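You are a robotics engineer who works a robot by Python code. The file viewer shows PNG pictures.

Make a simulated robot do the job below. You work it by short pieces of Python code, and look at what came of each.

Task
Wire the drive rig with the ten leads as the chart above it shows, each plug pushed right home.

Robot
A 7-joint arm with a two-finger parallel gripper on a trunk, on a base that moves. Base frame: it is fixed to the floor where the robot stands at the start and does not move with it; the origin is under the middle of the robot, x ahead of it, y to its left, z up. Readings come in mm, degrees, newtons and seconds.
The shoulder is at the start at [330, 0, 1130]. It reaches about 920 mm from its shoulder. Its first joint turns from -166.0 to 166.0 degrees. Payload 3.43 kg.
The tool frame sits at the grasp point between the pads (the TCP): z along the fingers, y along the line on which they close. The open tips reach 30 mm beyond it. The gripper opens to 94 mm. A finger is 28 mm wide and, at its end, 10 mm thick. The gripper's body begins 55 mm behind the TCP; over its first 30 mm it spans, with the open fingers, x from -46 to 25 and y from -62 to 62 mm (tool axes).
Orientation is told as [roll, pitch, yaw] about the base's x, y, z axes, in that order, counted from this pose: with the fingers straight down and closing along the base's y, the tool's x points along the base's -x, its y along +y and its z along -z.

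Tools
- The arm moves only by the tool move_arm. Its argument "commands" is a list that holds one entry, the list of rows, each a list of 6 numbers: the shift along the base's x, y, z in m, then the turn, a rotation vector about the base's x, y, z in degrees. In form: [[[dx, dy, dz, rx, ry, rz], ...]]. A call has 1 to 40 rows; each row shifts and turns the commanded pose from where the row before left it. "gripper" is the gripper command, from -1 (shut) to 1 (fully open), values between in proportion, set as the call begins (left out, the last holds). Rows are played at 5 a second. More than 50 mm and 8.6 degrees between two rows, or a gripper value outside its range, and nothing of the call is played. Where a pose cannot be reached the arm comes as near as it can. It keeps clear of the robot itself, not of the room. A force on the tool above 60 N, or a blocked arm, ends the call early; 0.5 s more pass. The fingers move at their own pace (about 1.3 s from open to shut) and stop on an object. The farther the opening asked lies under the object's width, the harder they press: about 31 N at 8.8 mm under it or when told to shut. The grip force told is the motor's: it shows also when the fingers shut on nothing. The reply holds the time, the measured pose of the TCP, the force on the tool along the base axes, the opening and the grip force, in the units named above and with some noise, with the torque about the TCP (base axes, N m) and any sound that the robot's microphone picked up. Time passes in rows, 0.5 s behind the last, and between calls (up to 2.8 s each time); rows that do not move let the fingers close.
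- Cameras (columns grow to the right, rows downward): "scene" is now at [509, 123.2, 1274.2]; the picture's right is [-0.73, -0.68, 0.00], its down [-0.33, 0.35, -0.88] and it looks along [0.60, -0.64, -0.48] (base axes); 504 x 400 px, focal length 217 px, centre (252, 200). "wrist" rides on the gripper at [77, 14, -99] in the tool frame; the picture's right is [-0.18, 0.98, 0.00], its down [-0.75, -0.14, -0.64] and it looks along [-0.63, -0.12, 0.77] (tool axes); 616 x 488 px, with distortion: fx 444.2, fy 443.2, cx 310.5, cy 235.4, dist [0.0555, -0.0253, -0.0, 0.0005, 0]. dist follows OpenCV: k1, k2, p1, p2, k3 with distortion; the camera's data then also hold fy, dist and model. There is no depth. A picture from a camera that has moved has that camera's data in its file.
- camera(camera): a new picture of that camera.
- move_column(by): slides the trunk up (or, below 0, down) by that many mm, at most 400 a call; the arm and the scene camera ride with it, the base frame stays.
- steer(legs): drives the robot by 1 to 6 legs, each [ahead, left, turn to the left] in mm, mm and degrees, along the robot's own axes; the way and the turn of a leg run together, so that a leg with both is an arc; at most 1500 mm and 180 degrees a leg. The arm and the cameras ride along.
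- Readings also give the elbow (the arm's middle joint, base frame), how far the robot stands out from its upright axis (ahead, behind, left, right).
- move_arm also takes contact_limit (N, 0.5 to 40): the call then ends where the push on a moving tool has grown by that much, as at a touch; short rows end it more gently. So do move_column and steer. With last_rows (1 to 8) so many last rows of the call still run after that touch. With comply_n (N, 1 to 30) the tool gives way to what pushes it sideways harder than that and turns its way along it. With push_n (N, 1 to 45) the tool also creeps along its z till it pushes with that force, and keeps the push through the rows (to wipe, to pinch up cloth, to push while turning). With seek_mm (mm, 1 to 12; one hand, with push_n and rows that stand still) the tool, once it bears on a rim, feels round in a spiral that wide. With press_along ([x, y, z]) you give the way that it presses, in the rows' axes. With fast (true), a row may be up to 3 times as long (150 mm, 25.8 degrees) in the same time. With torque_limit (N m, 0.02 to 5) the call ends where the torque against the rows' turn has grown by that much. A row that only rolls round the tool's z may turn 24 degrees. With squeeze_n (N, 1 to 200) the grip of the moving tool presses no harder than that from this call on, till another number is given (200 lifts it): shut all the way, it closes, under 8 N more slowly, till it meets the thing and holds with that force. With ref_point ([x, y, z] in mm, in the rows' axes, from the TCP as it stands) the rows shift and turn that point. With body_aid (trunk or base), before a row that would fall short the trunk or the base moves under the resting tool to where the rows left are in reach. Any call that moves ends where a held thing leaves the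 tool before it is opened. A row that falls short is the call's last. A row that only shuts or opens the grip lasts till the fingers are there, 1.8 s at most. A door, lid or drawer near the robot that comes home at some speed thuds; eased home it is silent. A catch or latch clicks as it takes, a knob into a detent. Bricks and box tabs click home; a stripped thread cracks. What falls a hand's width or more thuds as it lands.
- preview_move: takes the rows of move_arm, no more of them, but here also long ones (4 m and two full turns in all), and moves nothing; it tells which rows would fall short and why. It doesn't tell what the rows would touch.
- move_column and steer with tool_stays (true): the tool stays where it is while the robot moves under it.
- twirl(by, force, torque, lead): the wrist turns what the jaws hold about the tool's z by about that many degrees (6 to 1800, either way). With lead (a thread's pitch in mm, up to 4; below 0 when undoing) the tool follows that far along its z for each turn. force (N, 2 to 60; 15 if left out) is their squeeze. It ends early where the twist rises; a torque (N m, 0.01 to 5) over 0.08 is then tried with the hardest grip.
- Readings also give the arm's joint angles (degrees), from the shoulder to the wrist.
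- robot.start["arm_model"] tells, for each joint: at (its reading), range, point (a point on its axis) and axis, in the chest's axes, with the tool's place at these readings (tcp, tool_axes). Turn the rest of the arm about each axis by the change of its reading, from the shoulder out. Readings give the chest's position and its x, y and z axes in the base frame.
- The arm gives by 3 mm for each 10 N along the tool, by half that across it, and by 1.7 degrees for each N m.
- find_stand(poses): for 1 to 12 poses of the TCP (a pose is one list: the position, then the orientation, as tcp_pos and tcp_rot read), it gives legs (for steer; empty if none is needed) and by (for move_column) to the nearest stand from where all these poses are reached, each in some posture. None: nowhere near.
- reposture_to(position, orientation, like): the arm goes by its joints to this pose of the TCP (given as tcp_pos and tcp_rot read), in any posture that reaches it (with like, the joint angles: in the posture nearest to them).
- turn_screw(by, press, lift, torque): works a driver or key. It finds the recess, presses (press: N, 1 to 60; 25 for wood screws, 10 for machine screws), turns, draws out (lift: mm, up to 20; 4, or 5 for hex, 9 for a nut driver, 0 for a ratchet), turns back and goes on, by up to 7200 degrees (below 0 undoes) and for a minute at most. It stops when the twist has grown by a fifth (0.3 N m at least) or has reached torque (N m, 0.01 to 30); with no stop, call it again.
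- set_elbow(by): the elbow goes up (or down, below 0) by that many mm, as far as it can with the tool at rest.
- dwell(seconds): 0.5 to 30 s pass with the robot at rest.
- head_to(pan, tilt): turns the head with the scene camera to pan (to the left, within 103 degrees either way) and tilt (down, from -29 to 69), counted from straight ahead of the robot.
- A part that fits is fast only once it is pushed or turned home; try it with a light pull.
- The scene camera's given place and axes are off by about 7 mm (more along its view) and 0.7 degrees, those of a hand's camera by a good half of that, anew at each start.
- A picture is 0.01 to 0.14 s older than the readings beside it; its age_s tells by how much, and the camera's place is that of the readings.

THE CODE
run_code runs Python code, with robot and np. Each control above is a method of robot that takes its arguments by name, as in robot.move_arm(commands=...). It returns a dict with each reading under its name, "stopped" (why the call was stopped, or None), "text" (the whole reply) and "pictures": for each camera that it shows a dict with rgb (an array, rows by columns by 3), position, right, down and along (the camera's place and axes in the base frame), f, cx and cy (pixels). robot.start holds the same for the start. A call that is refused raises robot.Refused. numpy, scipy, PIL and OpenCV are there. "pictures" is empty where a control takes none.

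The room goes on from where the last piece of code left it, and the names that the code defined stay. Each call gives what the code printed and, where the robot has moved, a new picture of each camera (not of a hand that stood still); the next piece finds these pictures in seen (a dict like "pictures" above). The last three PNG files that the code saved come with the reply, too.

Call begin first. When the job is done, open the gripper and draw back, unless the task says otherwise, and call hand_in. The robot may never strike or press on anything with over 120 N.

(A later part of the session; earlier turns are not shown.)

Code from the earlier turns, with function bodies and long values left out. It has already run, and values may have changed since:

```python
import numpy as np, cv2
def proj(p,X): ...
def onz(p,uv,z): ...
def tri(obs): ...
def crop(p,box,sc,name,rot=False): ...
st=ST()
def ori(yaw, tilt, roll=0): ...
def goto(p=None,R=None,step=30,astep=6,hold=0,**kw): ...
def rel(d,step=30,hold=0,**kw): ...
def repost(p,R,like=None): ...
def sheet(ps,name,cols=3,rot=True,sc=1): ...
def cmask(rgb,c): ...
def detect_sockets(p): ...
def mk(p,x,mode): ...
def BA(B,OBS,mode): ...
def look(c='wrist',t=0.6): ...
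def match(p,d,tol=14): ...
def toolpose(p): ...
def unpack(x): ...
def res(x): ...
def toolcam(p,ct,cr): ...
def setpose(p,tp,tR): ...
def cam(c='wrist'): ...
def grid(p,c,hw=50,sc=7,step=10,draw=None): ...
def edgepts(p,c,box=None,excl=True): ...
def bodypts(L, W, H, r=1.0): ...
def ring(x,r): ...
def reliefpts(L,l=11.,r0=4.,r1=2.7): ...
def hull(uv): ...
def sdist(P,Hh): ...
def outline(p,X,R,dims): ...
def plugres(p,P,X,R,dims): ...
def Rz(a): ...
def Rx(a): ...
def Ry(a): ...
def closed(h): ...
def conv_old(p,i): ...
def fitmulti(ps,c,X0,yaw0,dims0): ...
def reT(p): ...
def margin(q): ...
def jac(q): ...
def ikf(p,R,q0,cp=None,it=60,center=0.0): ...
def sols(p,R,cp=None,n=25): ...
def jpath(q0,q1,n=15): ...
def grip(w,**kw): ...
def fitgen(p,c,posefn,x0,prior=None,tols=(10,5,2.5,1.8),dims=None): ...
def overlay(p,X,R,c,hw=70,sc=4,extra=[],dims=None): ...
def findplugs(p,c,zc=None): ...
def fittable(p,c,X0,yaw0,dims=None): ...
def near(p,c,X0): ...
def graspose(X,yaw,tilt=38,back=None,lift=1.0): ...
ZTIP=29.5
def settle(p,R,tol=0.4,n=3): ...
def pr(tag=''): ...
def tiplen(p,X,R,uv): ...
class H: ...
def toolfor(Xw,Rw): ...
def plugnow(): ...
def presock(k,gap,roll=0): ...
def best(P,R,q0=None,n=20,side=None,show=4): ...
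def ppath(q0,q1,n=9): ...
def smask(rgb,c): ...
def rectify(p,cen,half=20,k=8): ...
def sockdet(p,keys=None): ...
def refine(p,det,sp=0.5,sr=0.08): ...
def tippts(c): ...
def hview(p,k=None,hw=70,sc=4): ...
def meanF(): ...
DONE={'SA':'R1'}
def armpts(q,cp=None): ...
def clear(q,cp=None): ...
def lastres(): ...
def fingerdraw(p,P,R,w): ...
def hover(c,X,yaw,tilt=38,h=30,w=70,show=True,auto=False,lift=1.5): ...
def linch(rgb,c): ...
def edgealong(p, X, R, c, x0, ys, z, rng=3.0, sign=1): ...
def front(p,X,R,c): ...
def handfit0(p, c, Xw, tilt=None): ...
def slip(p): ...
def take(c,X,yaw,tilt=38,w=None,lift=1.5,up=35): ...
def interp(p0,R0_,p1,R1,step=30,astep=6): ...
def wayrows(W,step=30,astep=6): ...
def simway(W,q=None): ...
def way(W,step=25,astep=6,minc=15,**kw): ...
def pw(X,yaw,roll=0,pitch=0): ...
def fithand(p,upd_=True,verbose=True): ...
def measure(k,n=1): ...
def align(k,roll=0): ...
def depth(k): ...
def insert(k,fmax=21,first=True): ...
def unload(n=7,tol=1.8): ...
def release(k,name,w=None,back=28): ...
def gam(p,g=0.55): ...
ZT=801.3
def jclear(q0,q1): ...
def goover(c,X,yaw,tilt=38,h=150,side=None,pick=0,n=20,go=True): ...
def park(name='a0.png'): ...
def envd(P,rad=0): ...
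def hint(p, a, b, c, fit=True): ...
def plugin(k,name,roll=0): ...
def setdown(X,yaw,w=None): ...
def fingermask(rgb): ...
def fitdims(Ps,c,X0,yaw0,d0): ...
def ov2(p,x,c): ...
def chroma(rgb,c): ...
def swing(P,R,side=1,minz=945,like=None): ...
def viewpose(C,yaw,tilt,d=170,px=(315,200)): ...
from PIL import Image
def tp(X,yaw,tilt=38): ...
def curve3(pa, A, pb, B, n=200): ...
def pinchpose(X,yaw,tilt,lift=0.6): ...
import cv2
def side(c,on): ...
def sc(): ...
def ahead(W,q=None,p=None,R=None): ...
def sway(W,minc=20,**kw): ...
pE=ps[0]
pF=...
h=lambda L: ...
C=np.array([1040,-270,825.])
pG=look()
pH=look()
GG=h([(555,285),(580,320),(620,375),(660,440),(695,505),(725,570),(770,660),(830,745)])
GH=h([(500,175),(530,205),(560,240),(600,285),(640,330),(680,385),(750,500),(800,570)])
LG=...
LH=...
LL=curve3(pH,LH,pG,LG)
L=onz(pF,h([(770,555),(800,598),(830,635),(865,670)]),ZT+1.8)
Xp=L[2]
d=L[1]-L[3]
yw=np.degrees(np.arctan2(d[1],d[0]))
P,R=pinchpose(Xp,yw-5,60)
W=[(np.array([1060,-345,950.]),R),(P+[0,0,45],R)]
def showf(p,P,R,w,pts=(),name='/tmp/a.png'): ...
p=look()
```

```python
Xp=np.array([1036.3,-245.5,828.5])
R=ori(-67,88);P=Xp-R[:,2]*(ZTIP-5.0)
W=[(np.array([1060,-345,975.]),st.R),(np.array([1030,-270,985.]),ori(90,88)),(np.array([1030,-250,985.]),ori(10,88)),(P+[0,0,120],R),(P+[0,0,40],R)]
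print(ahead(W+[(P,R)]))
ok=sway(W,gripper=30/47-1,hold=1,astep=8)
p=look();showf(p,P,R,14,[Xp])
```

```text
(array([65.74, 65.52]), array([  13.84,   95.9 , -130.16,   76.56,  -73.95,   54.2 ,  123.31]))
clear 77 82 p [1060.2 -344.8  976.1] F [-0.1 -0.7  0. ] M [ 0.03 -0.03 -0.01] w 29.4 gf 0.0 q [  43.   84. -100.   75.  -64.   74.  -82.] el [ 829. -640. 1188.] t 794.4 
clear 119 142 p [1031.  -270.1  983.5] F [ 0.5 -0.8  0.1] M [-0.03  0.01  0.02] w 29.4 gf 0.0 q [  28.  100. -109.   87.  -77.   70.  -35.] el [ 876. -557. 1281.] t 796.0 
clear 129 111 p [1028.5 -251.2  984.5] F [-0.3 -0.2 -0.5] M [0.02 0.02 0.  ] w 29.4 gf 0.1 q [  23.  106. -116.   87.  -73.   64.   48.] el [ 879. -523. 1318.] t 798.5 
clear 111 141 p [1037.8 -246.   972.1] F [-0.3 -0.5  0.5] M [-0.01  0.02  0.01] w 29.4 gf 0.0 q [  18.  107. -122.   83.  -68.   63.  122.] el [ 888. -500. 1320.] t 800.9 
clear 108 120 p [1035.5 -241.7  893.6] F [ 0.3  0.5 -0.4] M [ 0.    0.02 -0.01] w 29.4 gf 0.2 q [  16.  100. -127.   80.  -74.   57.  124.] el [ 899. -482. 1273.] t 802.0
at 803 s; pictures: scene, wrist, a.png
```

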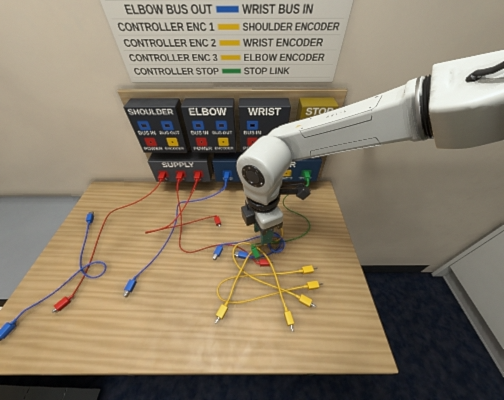

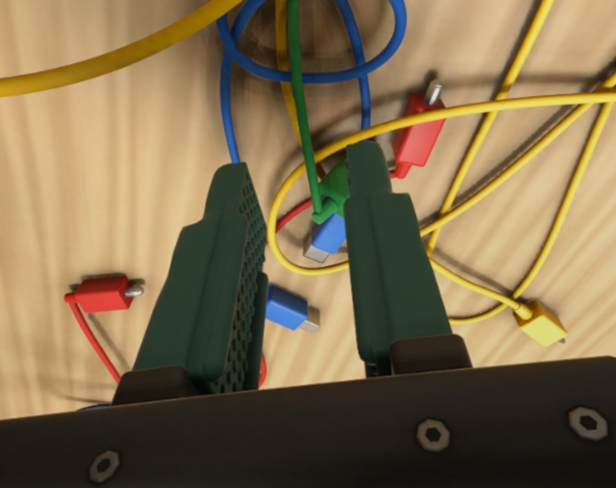

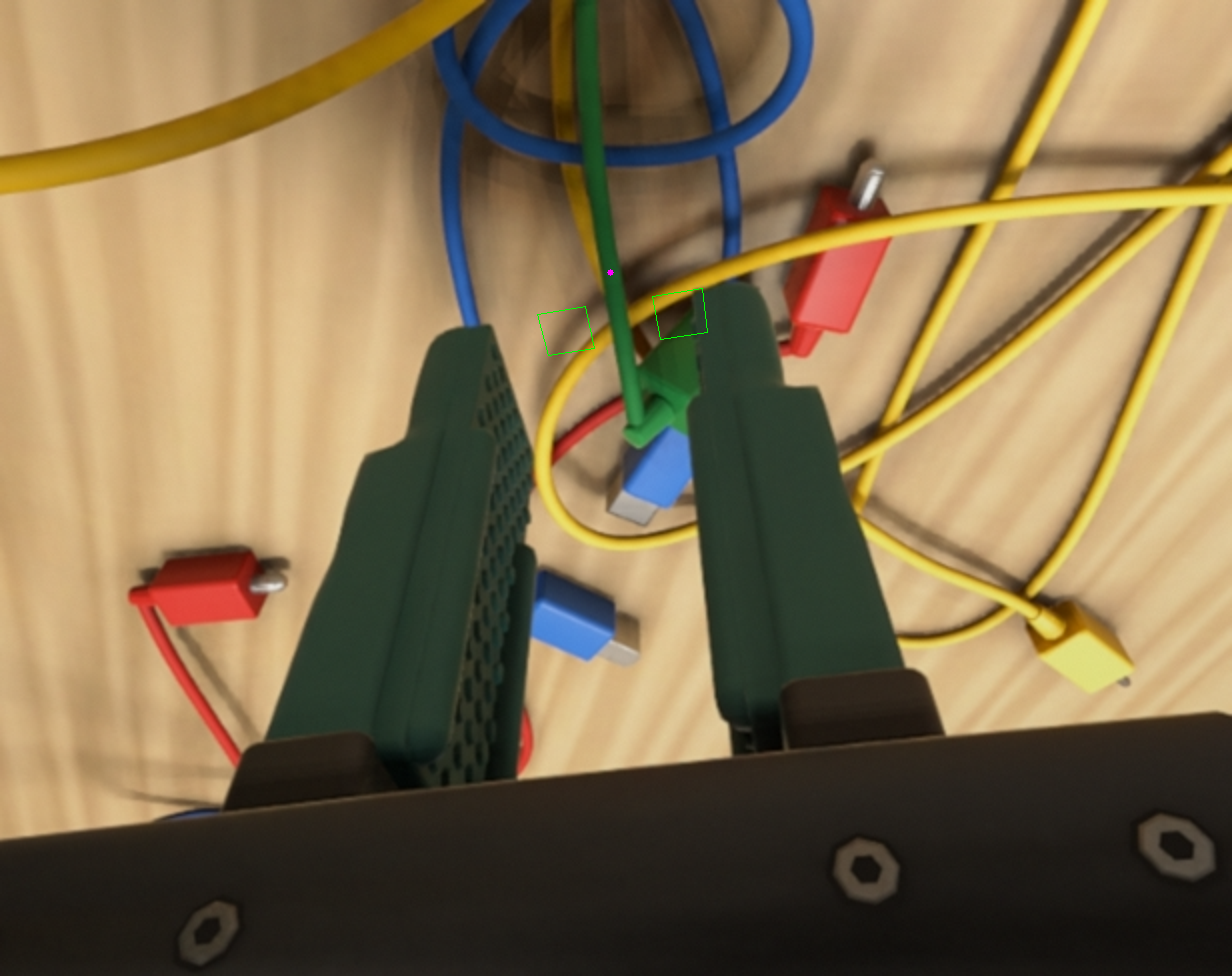

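```python
Xp=np.array([1039.0,-252.0,826.5])
P=Xp-R[:,2]*(ZTIP-5.0)
grip(12)
goto(P+[0,0,14],R,step=8,hold=1)
goto(P,R,step=3,contact_limit=3);pr()
p1=look()
grip(0,squeeze_n=15);rel([0,0,0],hold=2);pr('shut')
rel([-6,14,30],step=6);p2=look();s=look('scene');pr()
sheet([p1,p2],'/tmp/a.png',cols=2,rot=False,sc=1.4)
crop(s,(180,170,360,350),5,'/tmp/b.png')
```

```text
p [1039.5 -251.3  848.9] F [ 0.  -0.1  0.5] M [-0.02 -0.02  0.04] w 11.9 gf 0.1 q [  15.   95. -129.   75.  -75.   56.  122.] el [ 903. -478. 1242.] t 806.1 
shut p [1039.7 -251.7  849.2] F [-0.6 -1.4 -0.5] M [-0.01 -0.01 -0.01] w 3.3 gf 13.5 q [  15.   95. -129.   76.  -75.   55.  123.] el [ 900. -481. 1242.] t 808.5 
 p [1035.3 -237.1  881. ] F [-0.7 -0.9 -0.1] M [-0.01 -0.04 -0.01] w 3.3 gf 13.6 q [  14.   98. -128.   78.  -74.   57.  125.] el [ 903. -476. 1264.] t 811.6
at 812 s; pictures: scene, wrist, a.png, b.png
```

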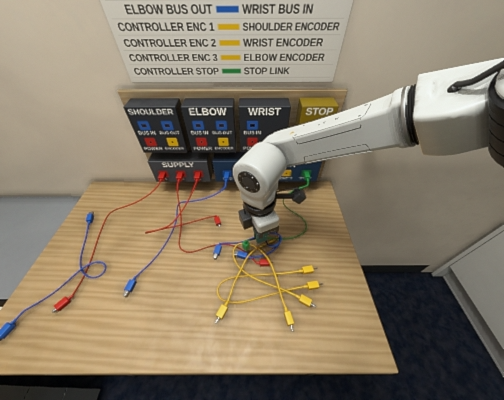

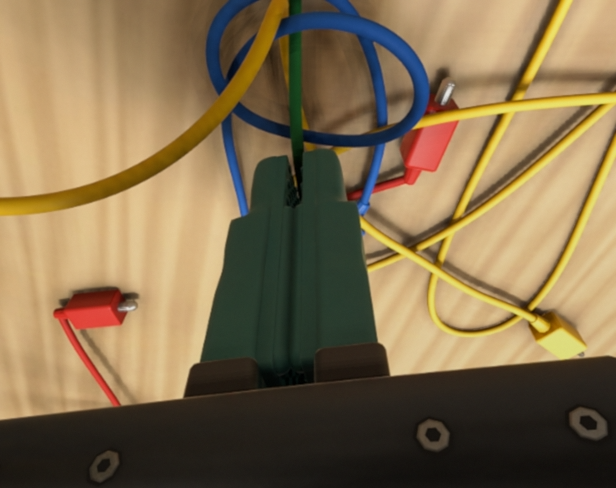

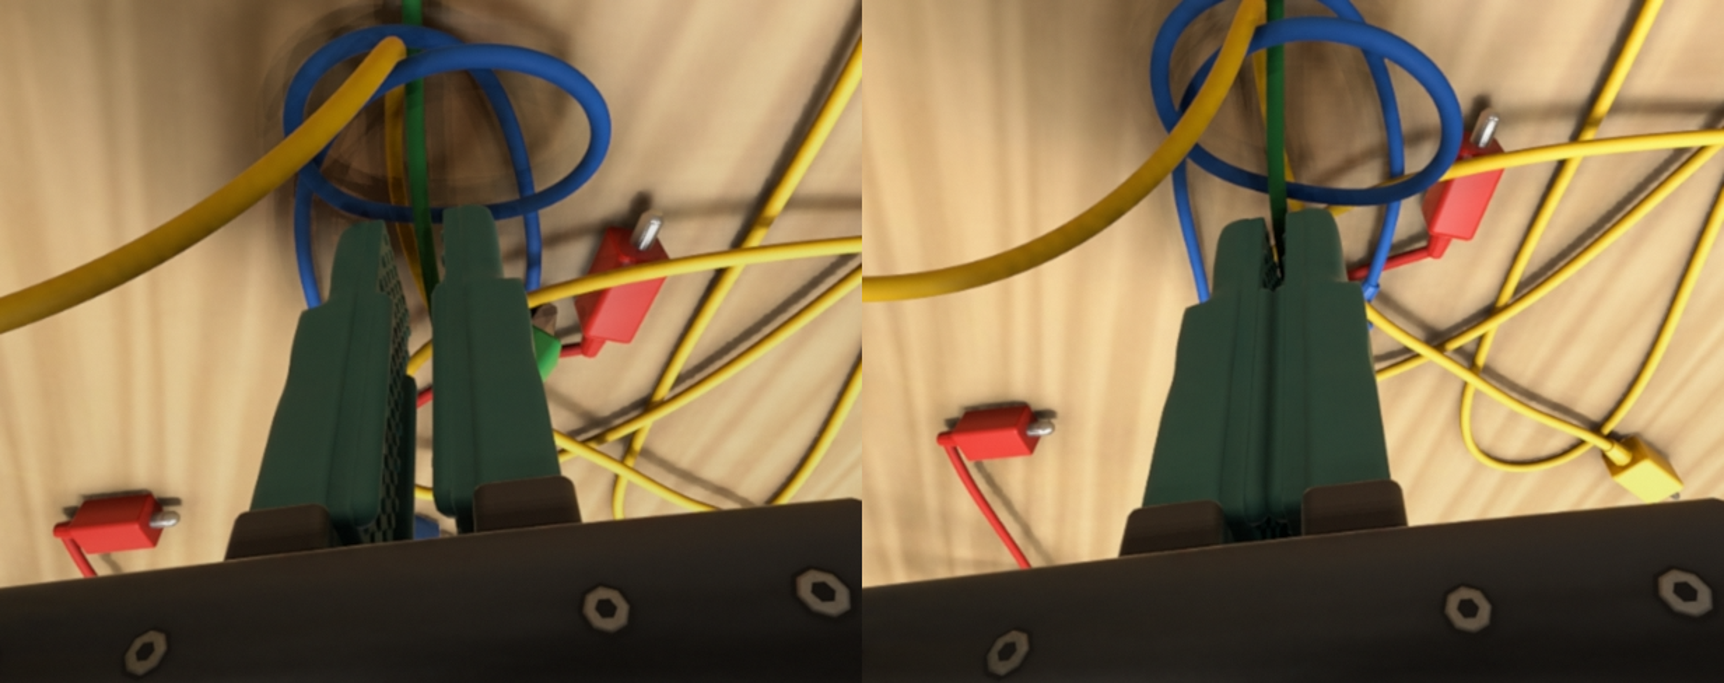

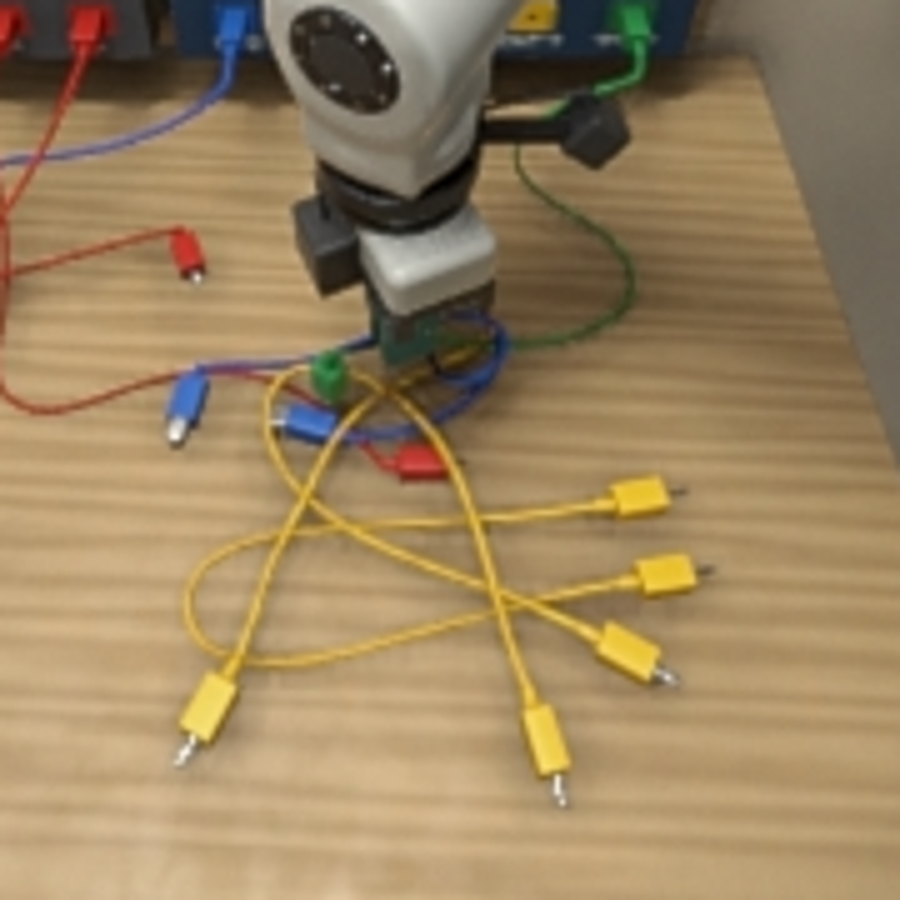

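```python
S=[];Wp=[]
for Pn,yw in [((1020,-185,915),-62),((965,-245,925),0),((975,-340,915),50)]:
    sway([(np.array(Pn,float),ori(yw,88))],step=10,astep=6);Wp.append(look());S.append(cam('scene')['rgb'][170:350,180:360])
sheet(Wp,'/tmp/a.png',cols=3,rot=False)
sheet(S,'/tmp/b.png',cols=3,rot=False,sc=3.4)
```

```text
clear 123 146 p [1018.1 -185.8  915.5] F [0.5 0.2 1.3] M [-0.02  0.02 -0.01] w 3.3 gf 13.9 q [  10.  101. -125.   79.  -72.   60.  125.] el [ 901. -442. 1282.] t 813.6 
clear 180 177 p [ 964.6 -244.8  923.7] F [ 0.   0.2 -0.9] M [-0.    0.01  0.01] w 3.3 gf 13.6 q [  22.  103. -121.   97.  -81.   58.   70.] el [ 886. -516. 1301.] t 816.8 
clear 150 168 p [ 975.  -339.9  915.2] F [-0.4 -0.4 -0.5] M [-0.    0.01 -0.02] w 3.3 gf 14.4 q [  36.  101. -120.  100.  -83.   57.   10.] el [ 851. -602. 1286.] t 820.0
at 821 s; pictures: scene, wrist, a.png, b.png
```

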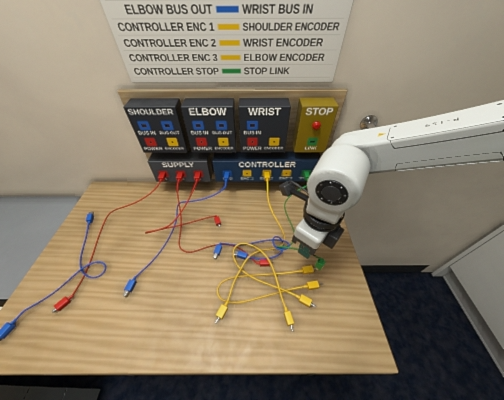

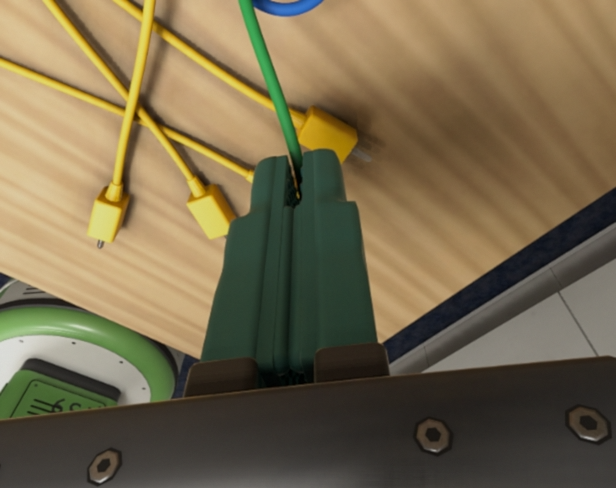

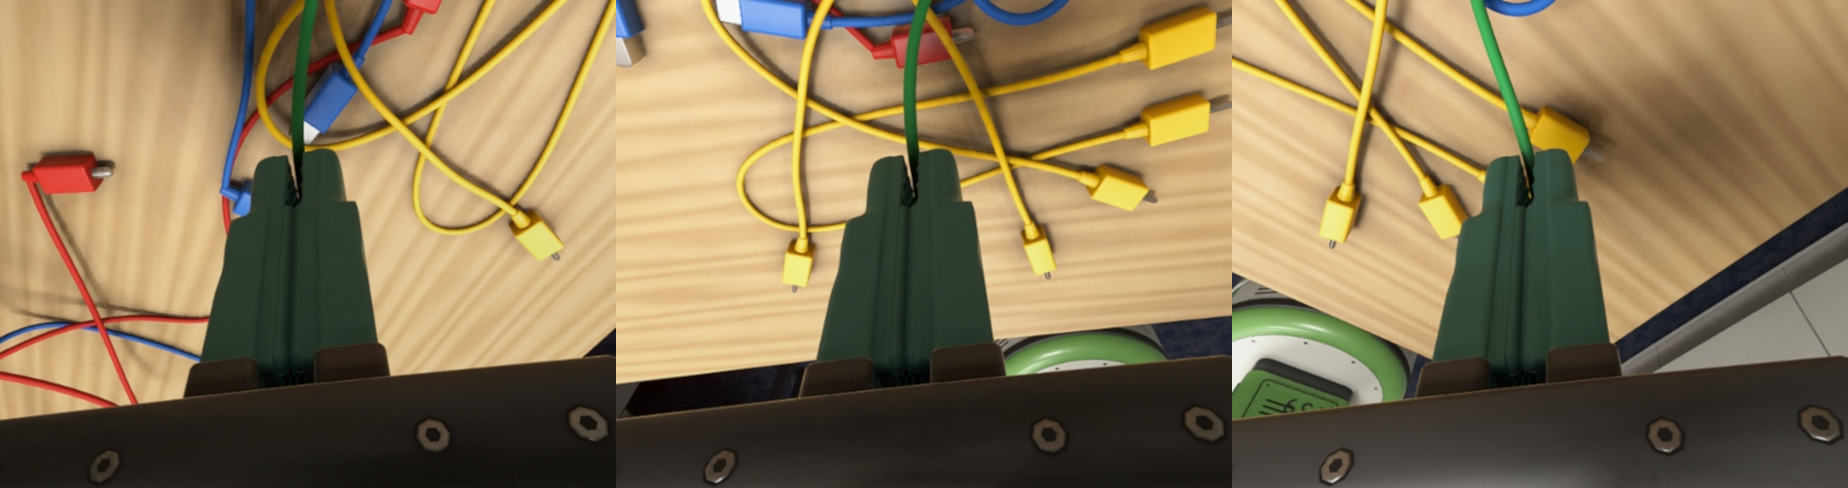

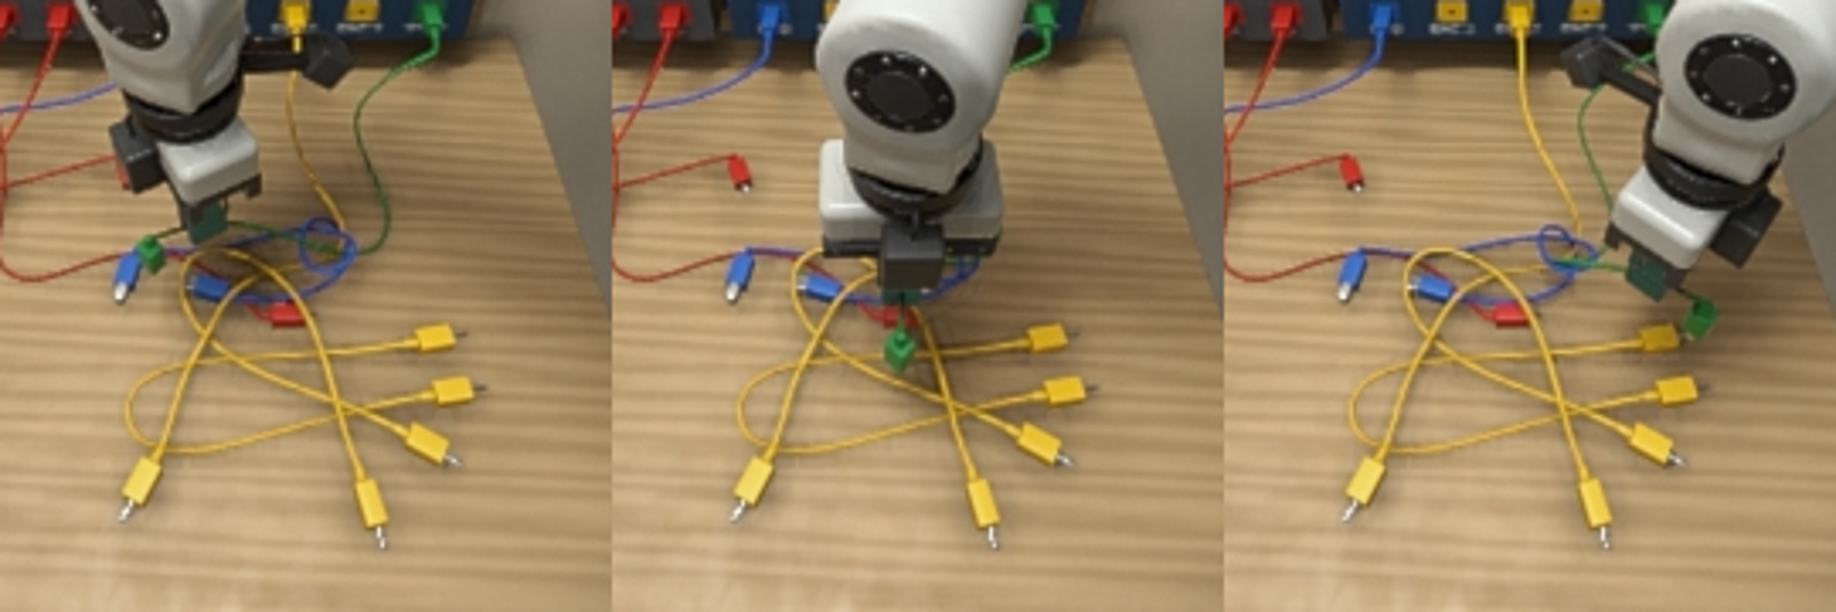

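```python
R=ori(85,88)
sway([(np.array([1020,-385,910.]),ori(75,88)),(np.array([1035,-412,895.]),R)],step=10,astep=5,hold=2)
S=[cam('scene')['rgb'][170:350,180:360]]
sway([(np.array([1035,-412,878.]),R)],step=4,hold=1);S.append(cam('scene')['rgb'][170:350,180:360])
sway([(np.array([1036,-398,868.]),R),(np.array([1037,-378,852.]),R),(np.array([1038,-366,838.]),R)],step=4)
S.append(cam('scene')['rgb'][170:350,180:360])
grip(24,squeeze_n=200)
rel([0,0,30],step=10);rel([0,0,80],step=25,gripper=1)
P,R=viewpose(np.array([1035,-330,815.]),90,60,290,px=(315,200))
sway([(P,R)],hold=1);p=look()
Image.fromarray(p['rgb']).resize((1232,976),Image.BICUBIC).save('/tmp/a.png')
sheet(S,'/tmp/b.png',cols=3,rot=False,sc=3.4)
```

```text
clear 113 139 p [1022.5 -386.9  911.3] F [ 1.3  0.2 -0.3] M [-0.02 -0.01  0.01] w 3.3 gf 14.1 q [  40.   98. -118.   91.  -81.   60.  -28.] el [ 842. -627. 1264.] t 822.5 
clear 110 122 p [1033.7 -411.8  895.5] F [-0.2  0.2  0.1] M [ 0.02  0.03 -0.01] w 3.3 gf 13.7 q [  42.   95. -119.   86.  -80.   61.  -44.] el [ 833. -638. 1250.] t 824.2 
clear 108 113 p [1035.8 -412.   876.5] F [ 1.   0.1 -0.4] M [ 0.   -0.01  0.05] w 3.3 gf 13.5 q [  41.   94. -120.   85.  -82.   59.  -43.] el [ 837. -630. 1238.] t 825.7 
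clear 104 112 p [1035.4 -396.6  867.2] F [-0.9  0.4 -0.3] M [ 0.01 -0.01  0.01] w 3.3 gf 14.0 q [  39.   93. -120.   85.  -82.   59.  -42.] el [ 845. -624. 1230.] t 827.1 
clear 92 104 p [1036.8 -378.   852.1] F [ 0.2 -0.5  0.8] M [ 0.01  0.01 -0.02] w 3.3 gf 14.0 q [  36.   91. -121.   82.  -83.   58.  -41.] el [ 854. -608. 1218.] t 829.0 
clear 89 90 p [1038.1 -366.4  837. ] F [ 0.8 -0.2  0.5] M [ 0.01 -0.01  0.02] w 3.3 gf 13.3 q [  34.   89. -121.   81.  -84.   57.  -40.] el [ 858. -598. 1208.] t 830.3 
clear 119 120 p [1044.9 -328.3  985.7] F [ 0.1  0.  -0.7] M [-0.02 -0.02  0.01] w 94.2 gf 0.0 q [  47.   88. -103.   88.  -66.   59.  -58.] el [ 813. -664. 1212.] t 835.6
at 836 s; pictures: scene, wrist, a.png, b.png
```

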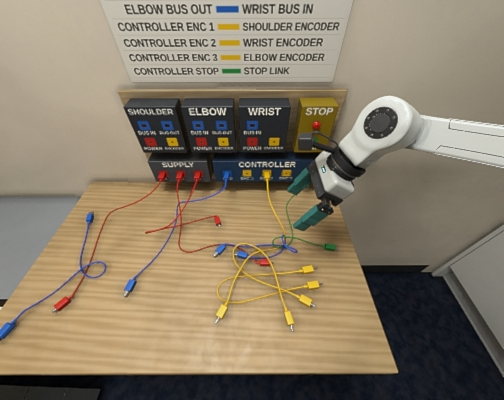

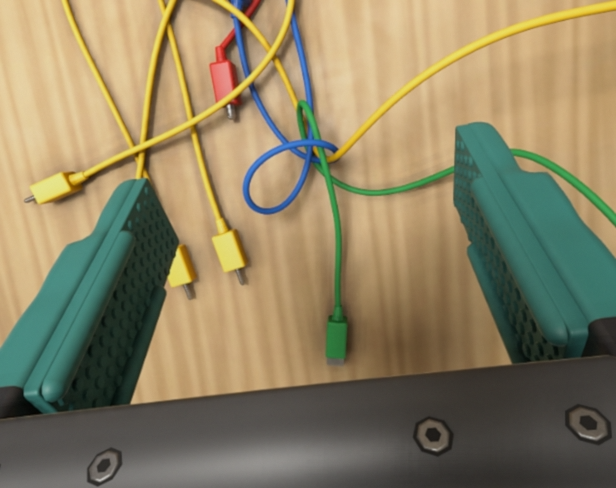

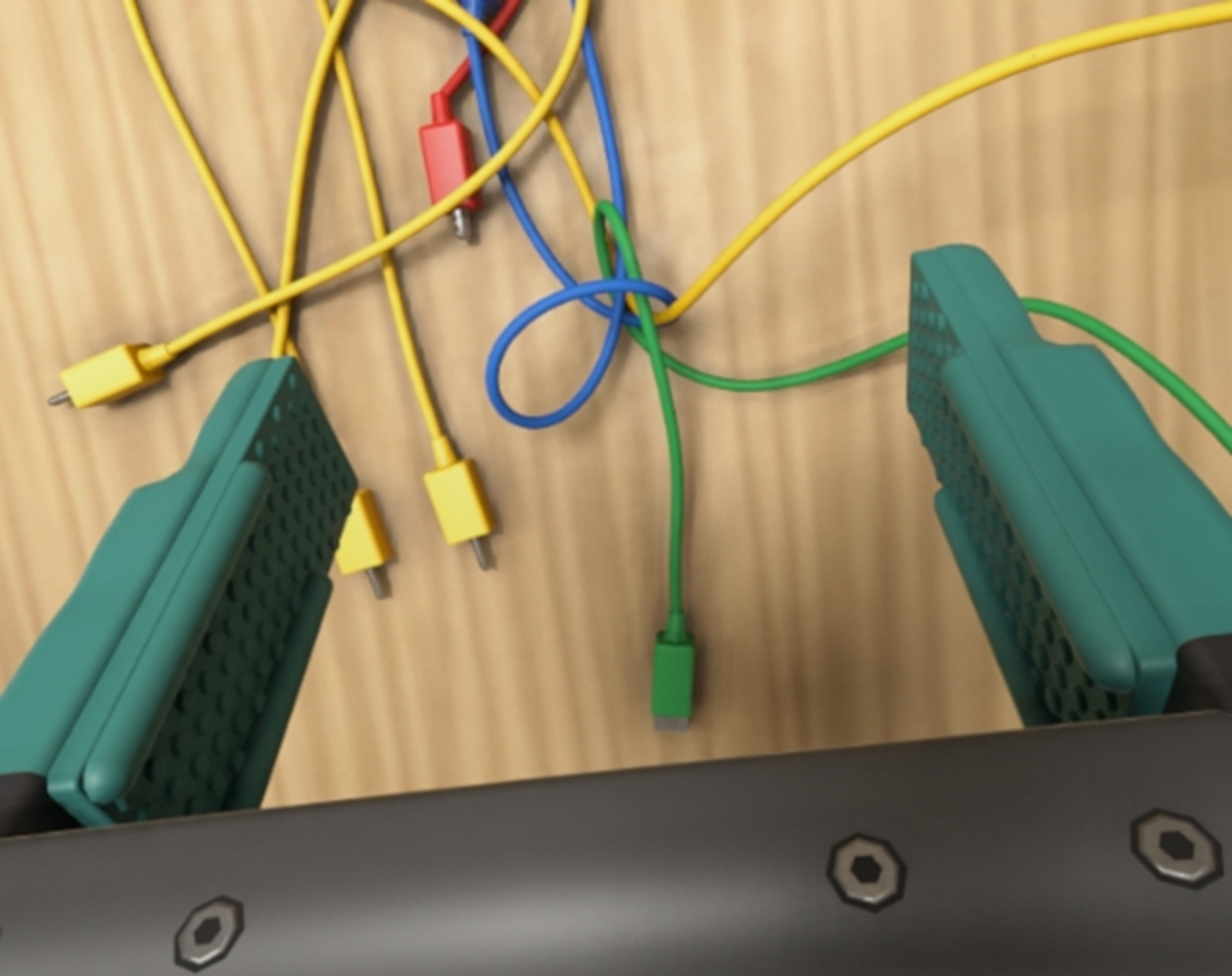

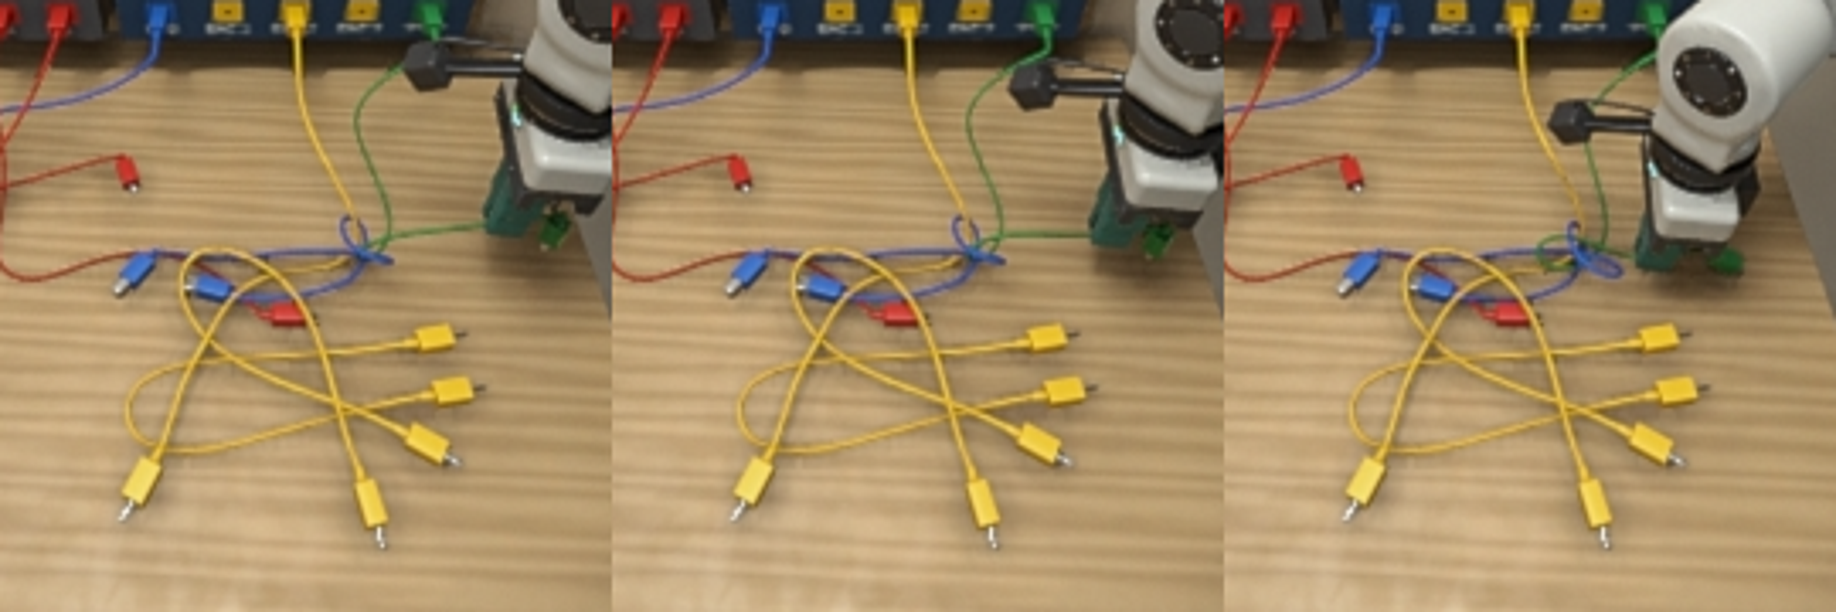

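```python
side('y',True)
X,yaw=hint(p,(70,180),(33,194),'y')
Pg,Rg=graspose(X,yaw,44)[:2]
ok=sway([(np.array([960,-300,990.]),ori(130,50)),(Pg+[0,0,120],Rg)])
r_=hover('y',X,yaw,44,h=35,w=50)
```

```text
hint [ 843.  -298.4  809. ] -169.4 29.0
fit [ 843. -299.  809.] -167.3 0.47 167
clear 112 139 p [ 959.7 -299.   988.2] F [-0.5  0.7  0.3] M [0.01 0.01 0.  ] w 94.2 gf 0.0 q [  45.   82. -101.   88.  -57.   78.  -93.] el [ 823. -646. 1169.] t 838.1 
clear 126 158 p [ 875.9 -289.7  955. ] F [-0.5 -0.2 -0.1] M [-0.02 -0.01  0.02] w 94.2 gf 0.1 q [  26.   83. -110.   85.  -62.  102. -134.] el [ 882. -546. 1179.] t 840.6 
plug [ 842.8 -300.   809. ] -166.8 0.66 253
at 843 s; pictures: scene, wrist, a0.png
```

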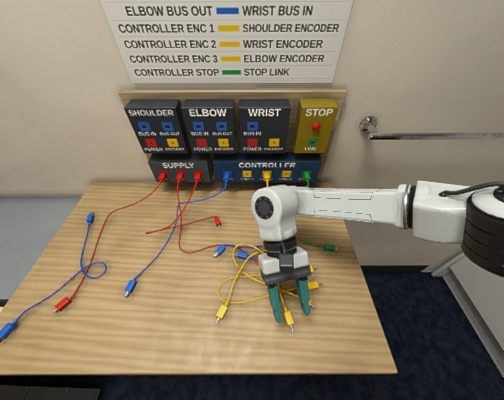

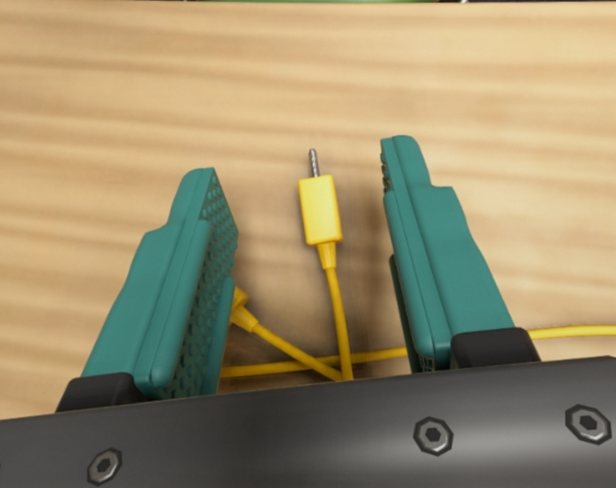

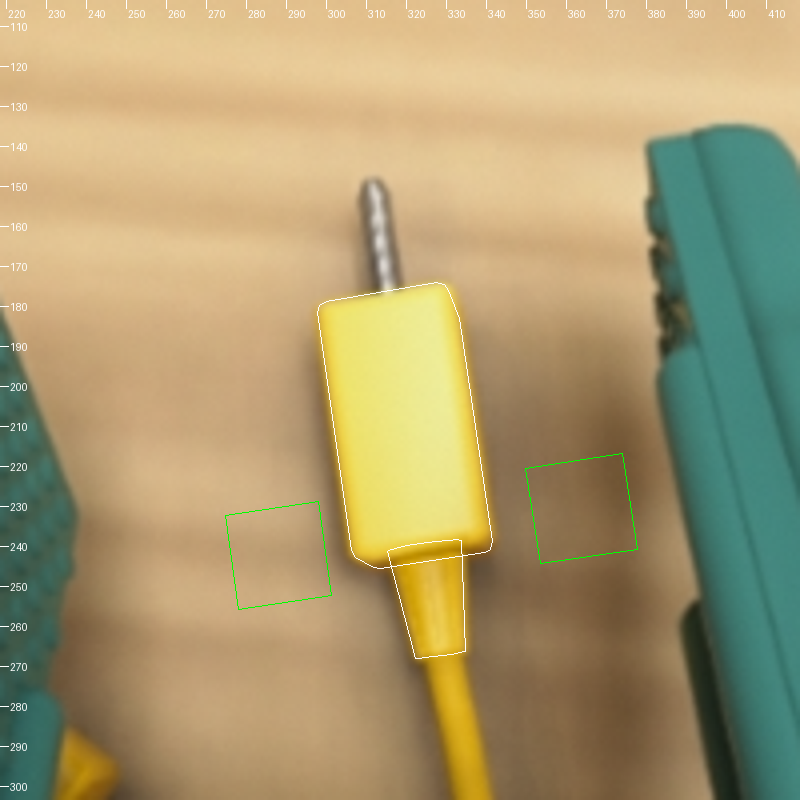

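```python
_,X,yaw=H.last
Pg,Rg=graspose(X,yaw,44)[:2]
A=lambda *x:np.array(x,float)
TOPOS=[(A(1060,-170,1030),ori(30,25)),(A(1030,-200,1030),ori(55,5)),(A(990,-230,1030),ori(85,8)),(A(930,-280,1010),ori(130,35))]
W=[(st.p+[0,0,100],st.R)]+TOPOS[::-1]+[(A(1020,-230,1020),ori(-20,50)),(A(930,-300,1000),ori(-90,60)),(Pg+[0,0,120],Rg)]
print(ahead(W+[(Pg,Rg)]))
ok=sway(W,astep=6)
r_=hover('y',X,yaw,44,h=35,w=50)
```

```text
(array([94.56, 36.63]), array([  25.88,   72.18, -107.5 ,   96.2 ,  110.12,  -98.05,   60.66]))
clear 126 170 p [ 874.3 -294.4  965.7] F [ 0.1 -0.7  0.5] M [0.   0.   0.02] w 50.5 gf 0.0 q [  27.   85. -109.   87.  -61.  102. -133.] el [ 877. -555. 1193.] t 844.0 
clear 128 152 p [ 931.9 -278.6 1011.4] F [ 0.  -0.4 -0.1] M [-0.01  0.03  0.01] w 50.5 gf 0.0 q [  46.   79. -103.   90.  -44.   76.  -97.] el [ 813. -652. 1156.] t 846.8 
clear 151 189 p [ 989.6 -231.1 1026.9] F [-0.  -0.2 -0.3] M [0.   0.   0.02] w 50.5 gf 0.1 q [  58.   59. -101.  101.  -42.   38.  -85.] el [ 732. -662. 1032.] t 849.6 
clear 138 187 p [1029.5 -201.5 1032.3] F [-0.8  0.8  0.5] M [-0.02  0.02  0.01] w 50.5 gf 0.0 q [  55.   62. -110.  110.  -52.   -8.  -70.] el [ 753. -659. 1049.] t 851.3 
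clear 209 189 p [1060.1 -167.9 1029.5] F [ 0.4 -0.1  0.4] M [ 0.   -0.03 -0.01] w 50.5 gf 0.0 q [  31.   93. -122.  121.   -3.  -56.  -71.] el [ 871. -579. 1230.] t 853.7 
clear 289 202 p [1020.2 -229.5 1020.9] F [-0.9  1.   0.5] M [ 0.02  0.02 -0.03] w 50.5 gf 0.2 q [  22.   92. -107.  126.   49.  -99.  -53.] el [ 891. -519. 1238.] t 856.1 
clear 263 224 p [ 931.1 -300.8 1000.7] F [-0.2  0.8 -0.5] M [-0.03  0.02 -0.03] w 50.5 gf 0.1 q [  22.  101. -106.  124.   96. -100.   10.] el [ 884. -519. 1292.] t 859.0 
clear 160 157 p [ 875.5 -291.7  952.6] F [ 0.3 -1.2 -0.3] M [-0.06  0.01  0.04] w 50.5 gf 0.0 q [  24.   96. -111.  105.  133.  -90.   59.] el [ 886. -530. 1260.] t 862.2 
plug [ 842.6 -299.2  809. ] -166.7 0.63 250
at 864 s; pictures: scene, wrist, a0.png
```

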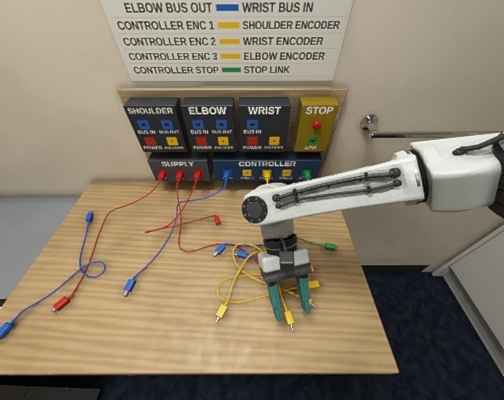

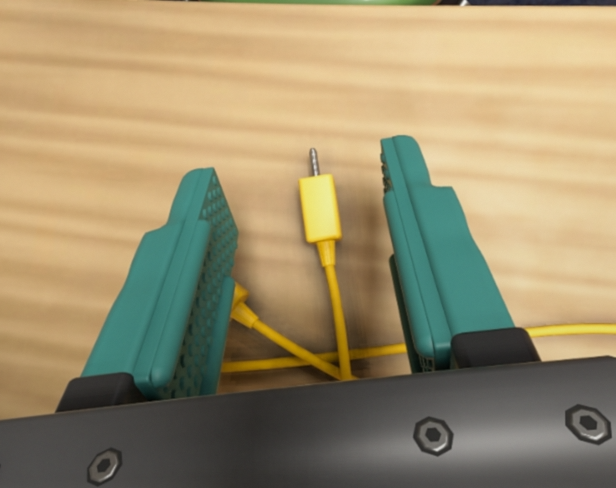

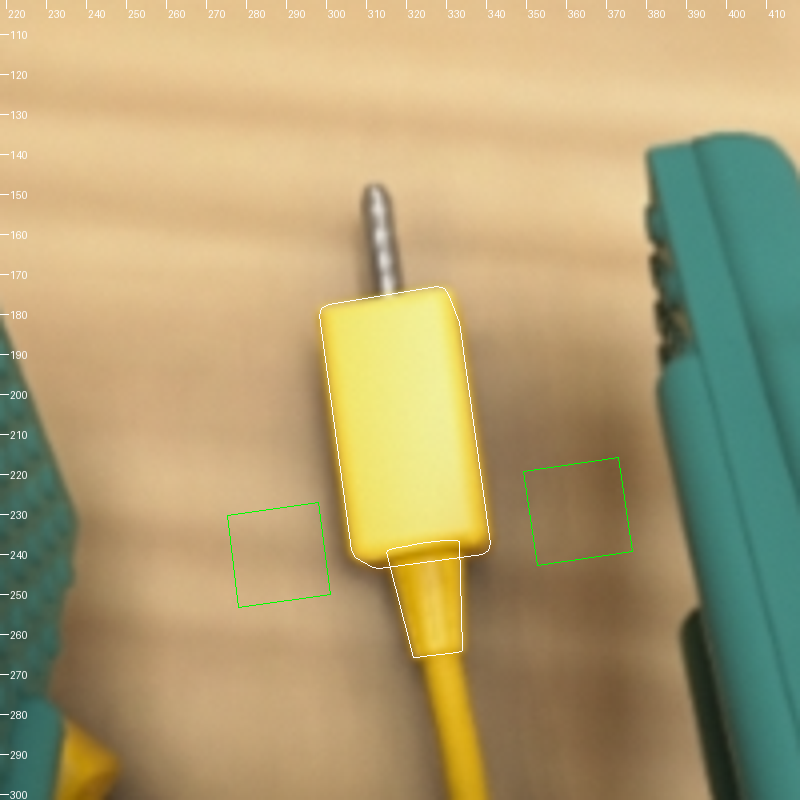

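```python
_,X,yaw=H.last
r_=take('y',X,yaw,44);print(H.X.round(1))
S=[]
for Xn,yw in [([880,-320,930],-150),([980,-330,1000],-100),([1090,-330,995],-45),([1180,-325,935],0)]:
    if not sway([pw(Xn,yw)],step=20,astep=5): break
    S.append(cam('scene')['rgb'][150:350,170:370])
sheet(S,'/tmp/a.png',cols=4,rot=False,sc=2.4)
```

```text
plug [ 843.3 -300.7  809. ] -166.5 0.46 246
down p [ 875.9 -292.3  833.3] F [-0.2  0.5 -0.8] M [-0.02  0.02  0.01] w 22.4 gf 0.1 q [  19.   84. -120.   95.  122.  -85.   54.] el [ 892. -505. 1178.] t 869.1 
shut p [ 877.1 -293.5  832.5] F [ 0.   0.2 -0.3] M [ 0.01  0.03 -0.01] w 13.3 gf 31.1 q [  19.   84. -120.   95.  122.  -85.   54.] el [ 889. -505. 1176.] t 871.1 
in hand [ 6.51 -0.35 40.72] edge 82
slip 0.0 [ 6.5 -0.4 40.7]
clear 141 157 p [ 908.5 -301.6  952.4] F [-0.2 -0.7 -0.3] M [-0.    0.03 -0.01] w 13.3 gf 31.1 q [  18.   96. -112.  100.  127.  -99.   46.] el [ 895. -497. 1253.] t 874.5 
clear 182 184 p [ 986.  -299.6 1024.8] F [-0.1 -0.4 -0.5] M [ 0.    0.02 -0.02] w 13.3 gf 31.0 q [   9.  107. -117.  102.  108. -107.    6.] el [ 893. -437. 1324.] t 878.0 
clear 223 156 p [1064.4 -304.3 1020.1] F [0.4 0.4 0. ] M [-0.02 -0.01 -0.01] w 13.3 gf 30.7 q [  17.  109. -123.  118.   65.  -91.  -31.] el [ 885. -491. 1334.] t 880.9 
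clear 170 71 p [1146.1 -327.2  958.3] F [-0.2  1.2 -0.2] M [-0.    0.03  0.01] w 13.3 gf 31.8 q [  32.  100. -130.  110.   27.  -55.  -65.] el [ 861. -588. 1275.] t 883.2
at 883 s; pictures: scene, wrist, a0.png, a.png
```

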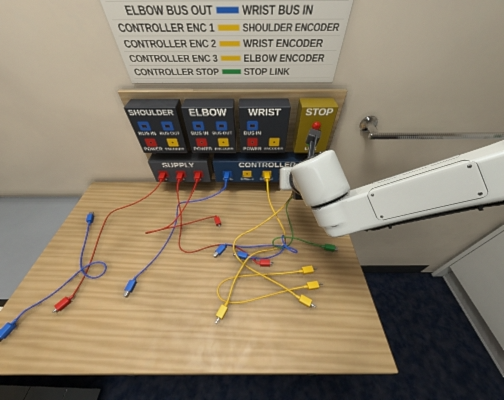

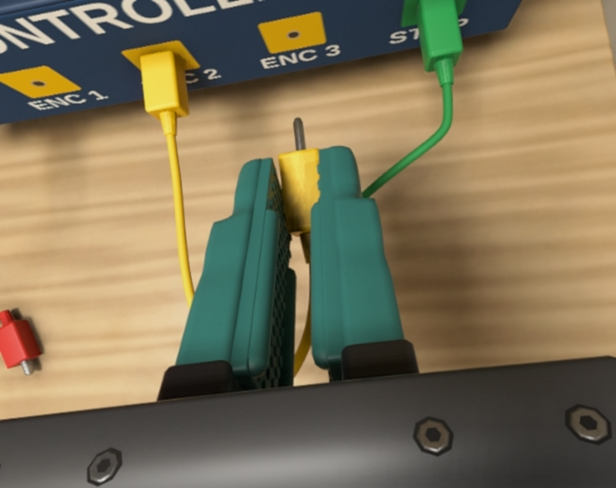

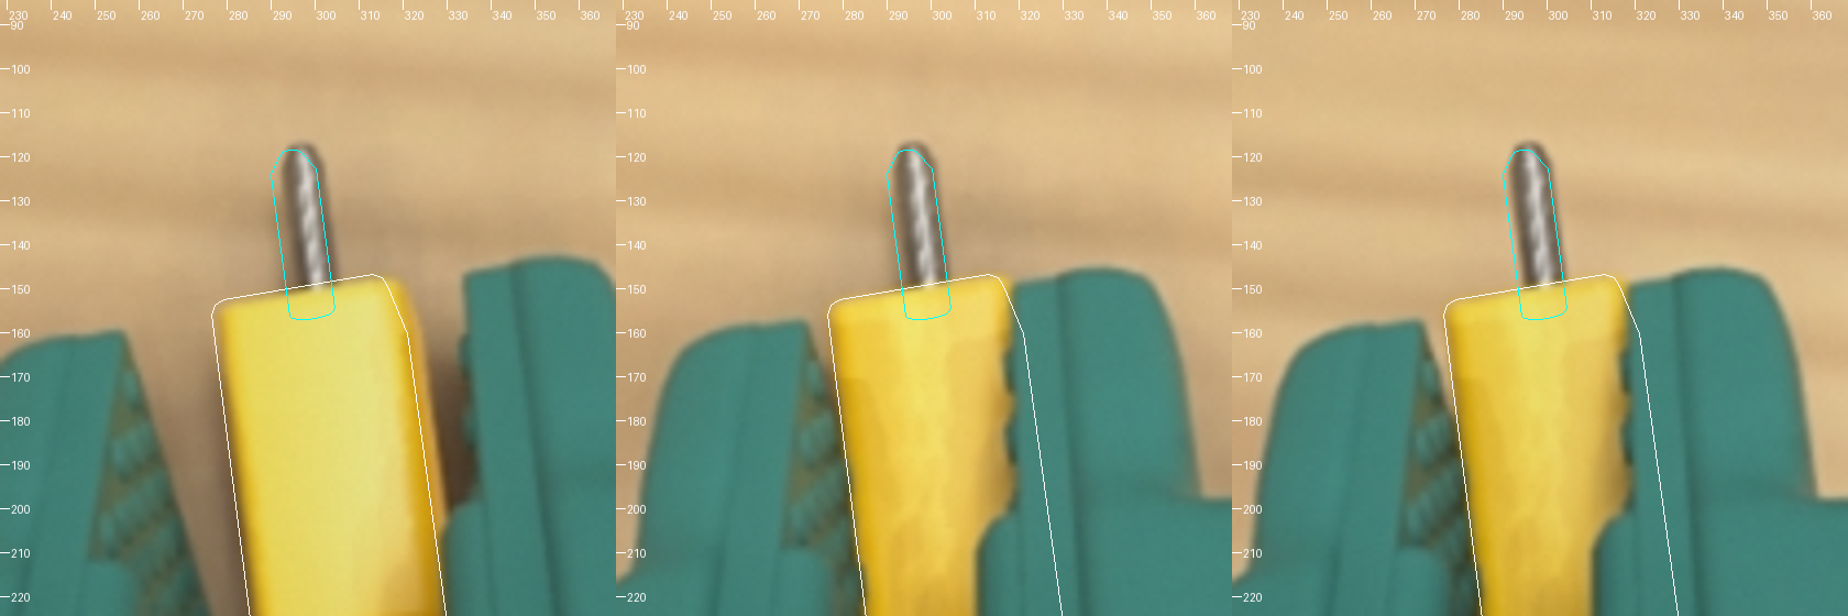

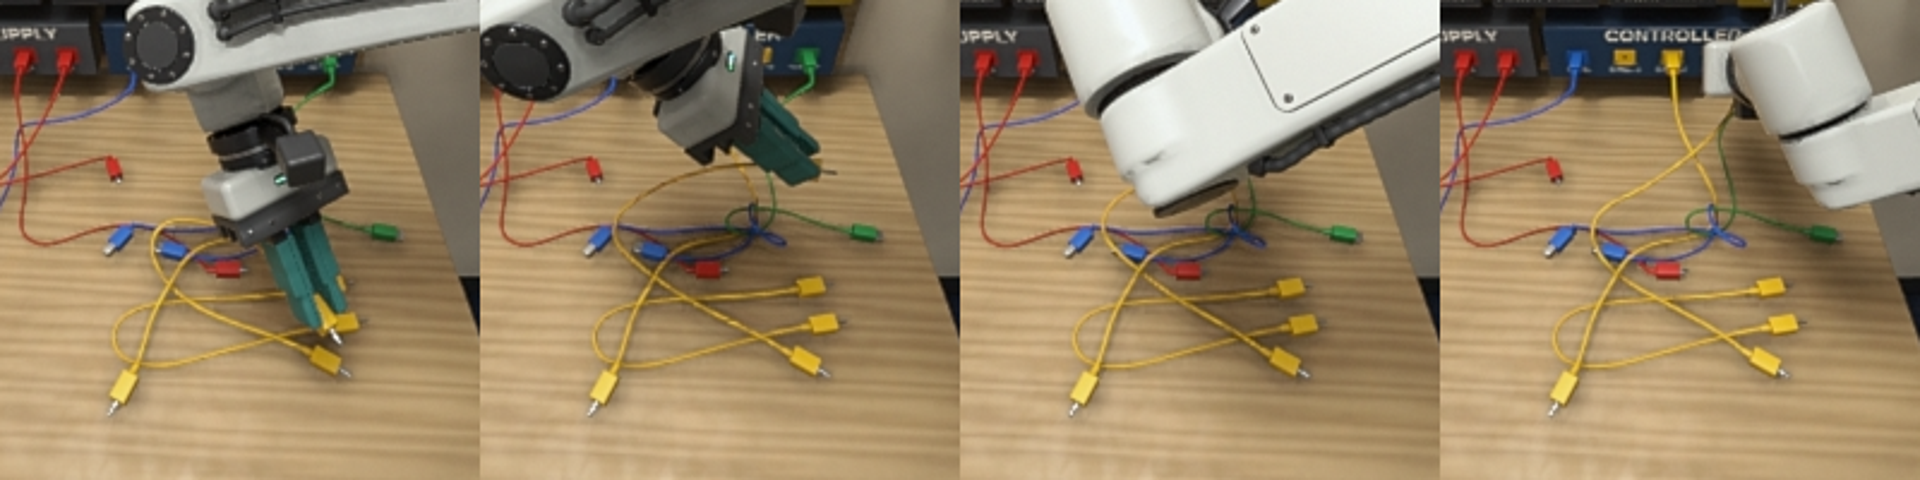

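```python
ok=plugin('E3','Y3');print(ok,DONE)
```

```text
clear 120 22 p [1192.6 -324.3  911.3] F [-0.7 -0.2 -0.4] M [ 0.05  0.02 -0.02] w 13.3 gf 31.6 q [  29.   89. -129.   95.   25.  -50.  -71.] el [ 873. -566. 1220.] t 884.8 
slip -0.1 seen {'E3': [-0.6, -1.8]} corr [0.67 0.7  0.25] tip-sock [-9.53  0.91 -0.55] ypr [-0.3  0.1 -0.3]
slip -0.05 seen {'E3': [-0.6, -1.5]} corr [0.54 0.77 0.23] tip-sock [-6.38  0.06  0.49] ypr [ 0.2 -0.1  0.1]
slip -0.05 seen {'E3': [0.1, 2.5]} corr [-0.9  -0.36 -0.24] tip-sock [-4.11  0.28 -0.2 ] ypr [ 0.1 -0.1  0.2]
clear [115.  18.] [-0.69  0.31  0.17]
aligned True
   [-1.1  0.8  0.2] [-0.7 -0.   0. ]  
   [-0.8  0.8  0.3] [-3.9  0.4  1.5]  
   [-0.6  1.   0.2] [-6.3 -0.4  1.9]  
   [1.8 0.4 1. ] [-5.1  0.6  2.6]  
   [ 4.5 -0.1  1.9] [-3.3 -0.5  1.1]  
   [4.5 0.3 1.3] [-3.9 -0.5  1.2]  
   [5.1 0.2 1.3] [-5.4 -0.8  1.5]  
   [7.5 0.2 1.8] [-8.4 -1.3 -0.1]  
   [8.  0.1 1.8] [-10.2  -0.5   0.4]  
   [ 7.7 -0.7  0.6] [-12.3  -0.6   0.8]  
   [10.6 -0.7  2.3] [-8.9 -0.9 -0.2]  
   [12.5 -0.3  1.5] [-9.5 -1.3  0.3] snap 
   [12.4 -0.4  1.3] [-13.8  -2.2   2.9]  
   [12.4 -0.3  1.3] [-16.2  -1.    1.1]  
home
unloaded [ 1.1 -0.8  0. ]
slip 1.5 seen {} corr [0. 0. 0.] tip-sock [13.03 -0.93  1.78] ypr [-0.  -0.3 -0. ]
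body front to plate 0.53
 p [1198.8 -325.2  936.2] F [1.5 0.  0.4] M [0.04 0.04 0.  ] w 23.9 gf 0.1 q [  30.   90. -126.   96.   27.  -51.  -74.] el [ 871. -574. 1226.] t 910.7 
True {'SA': 'R1', 'CB': 'B1', 'SC': 'R3', 'SB': 'R2', 'CS': 'G', 'E2': 'Y1', 'E3': 'Y3'}
at 911 s; pictures: scene, wrist, a0.png, a1.png
```

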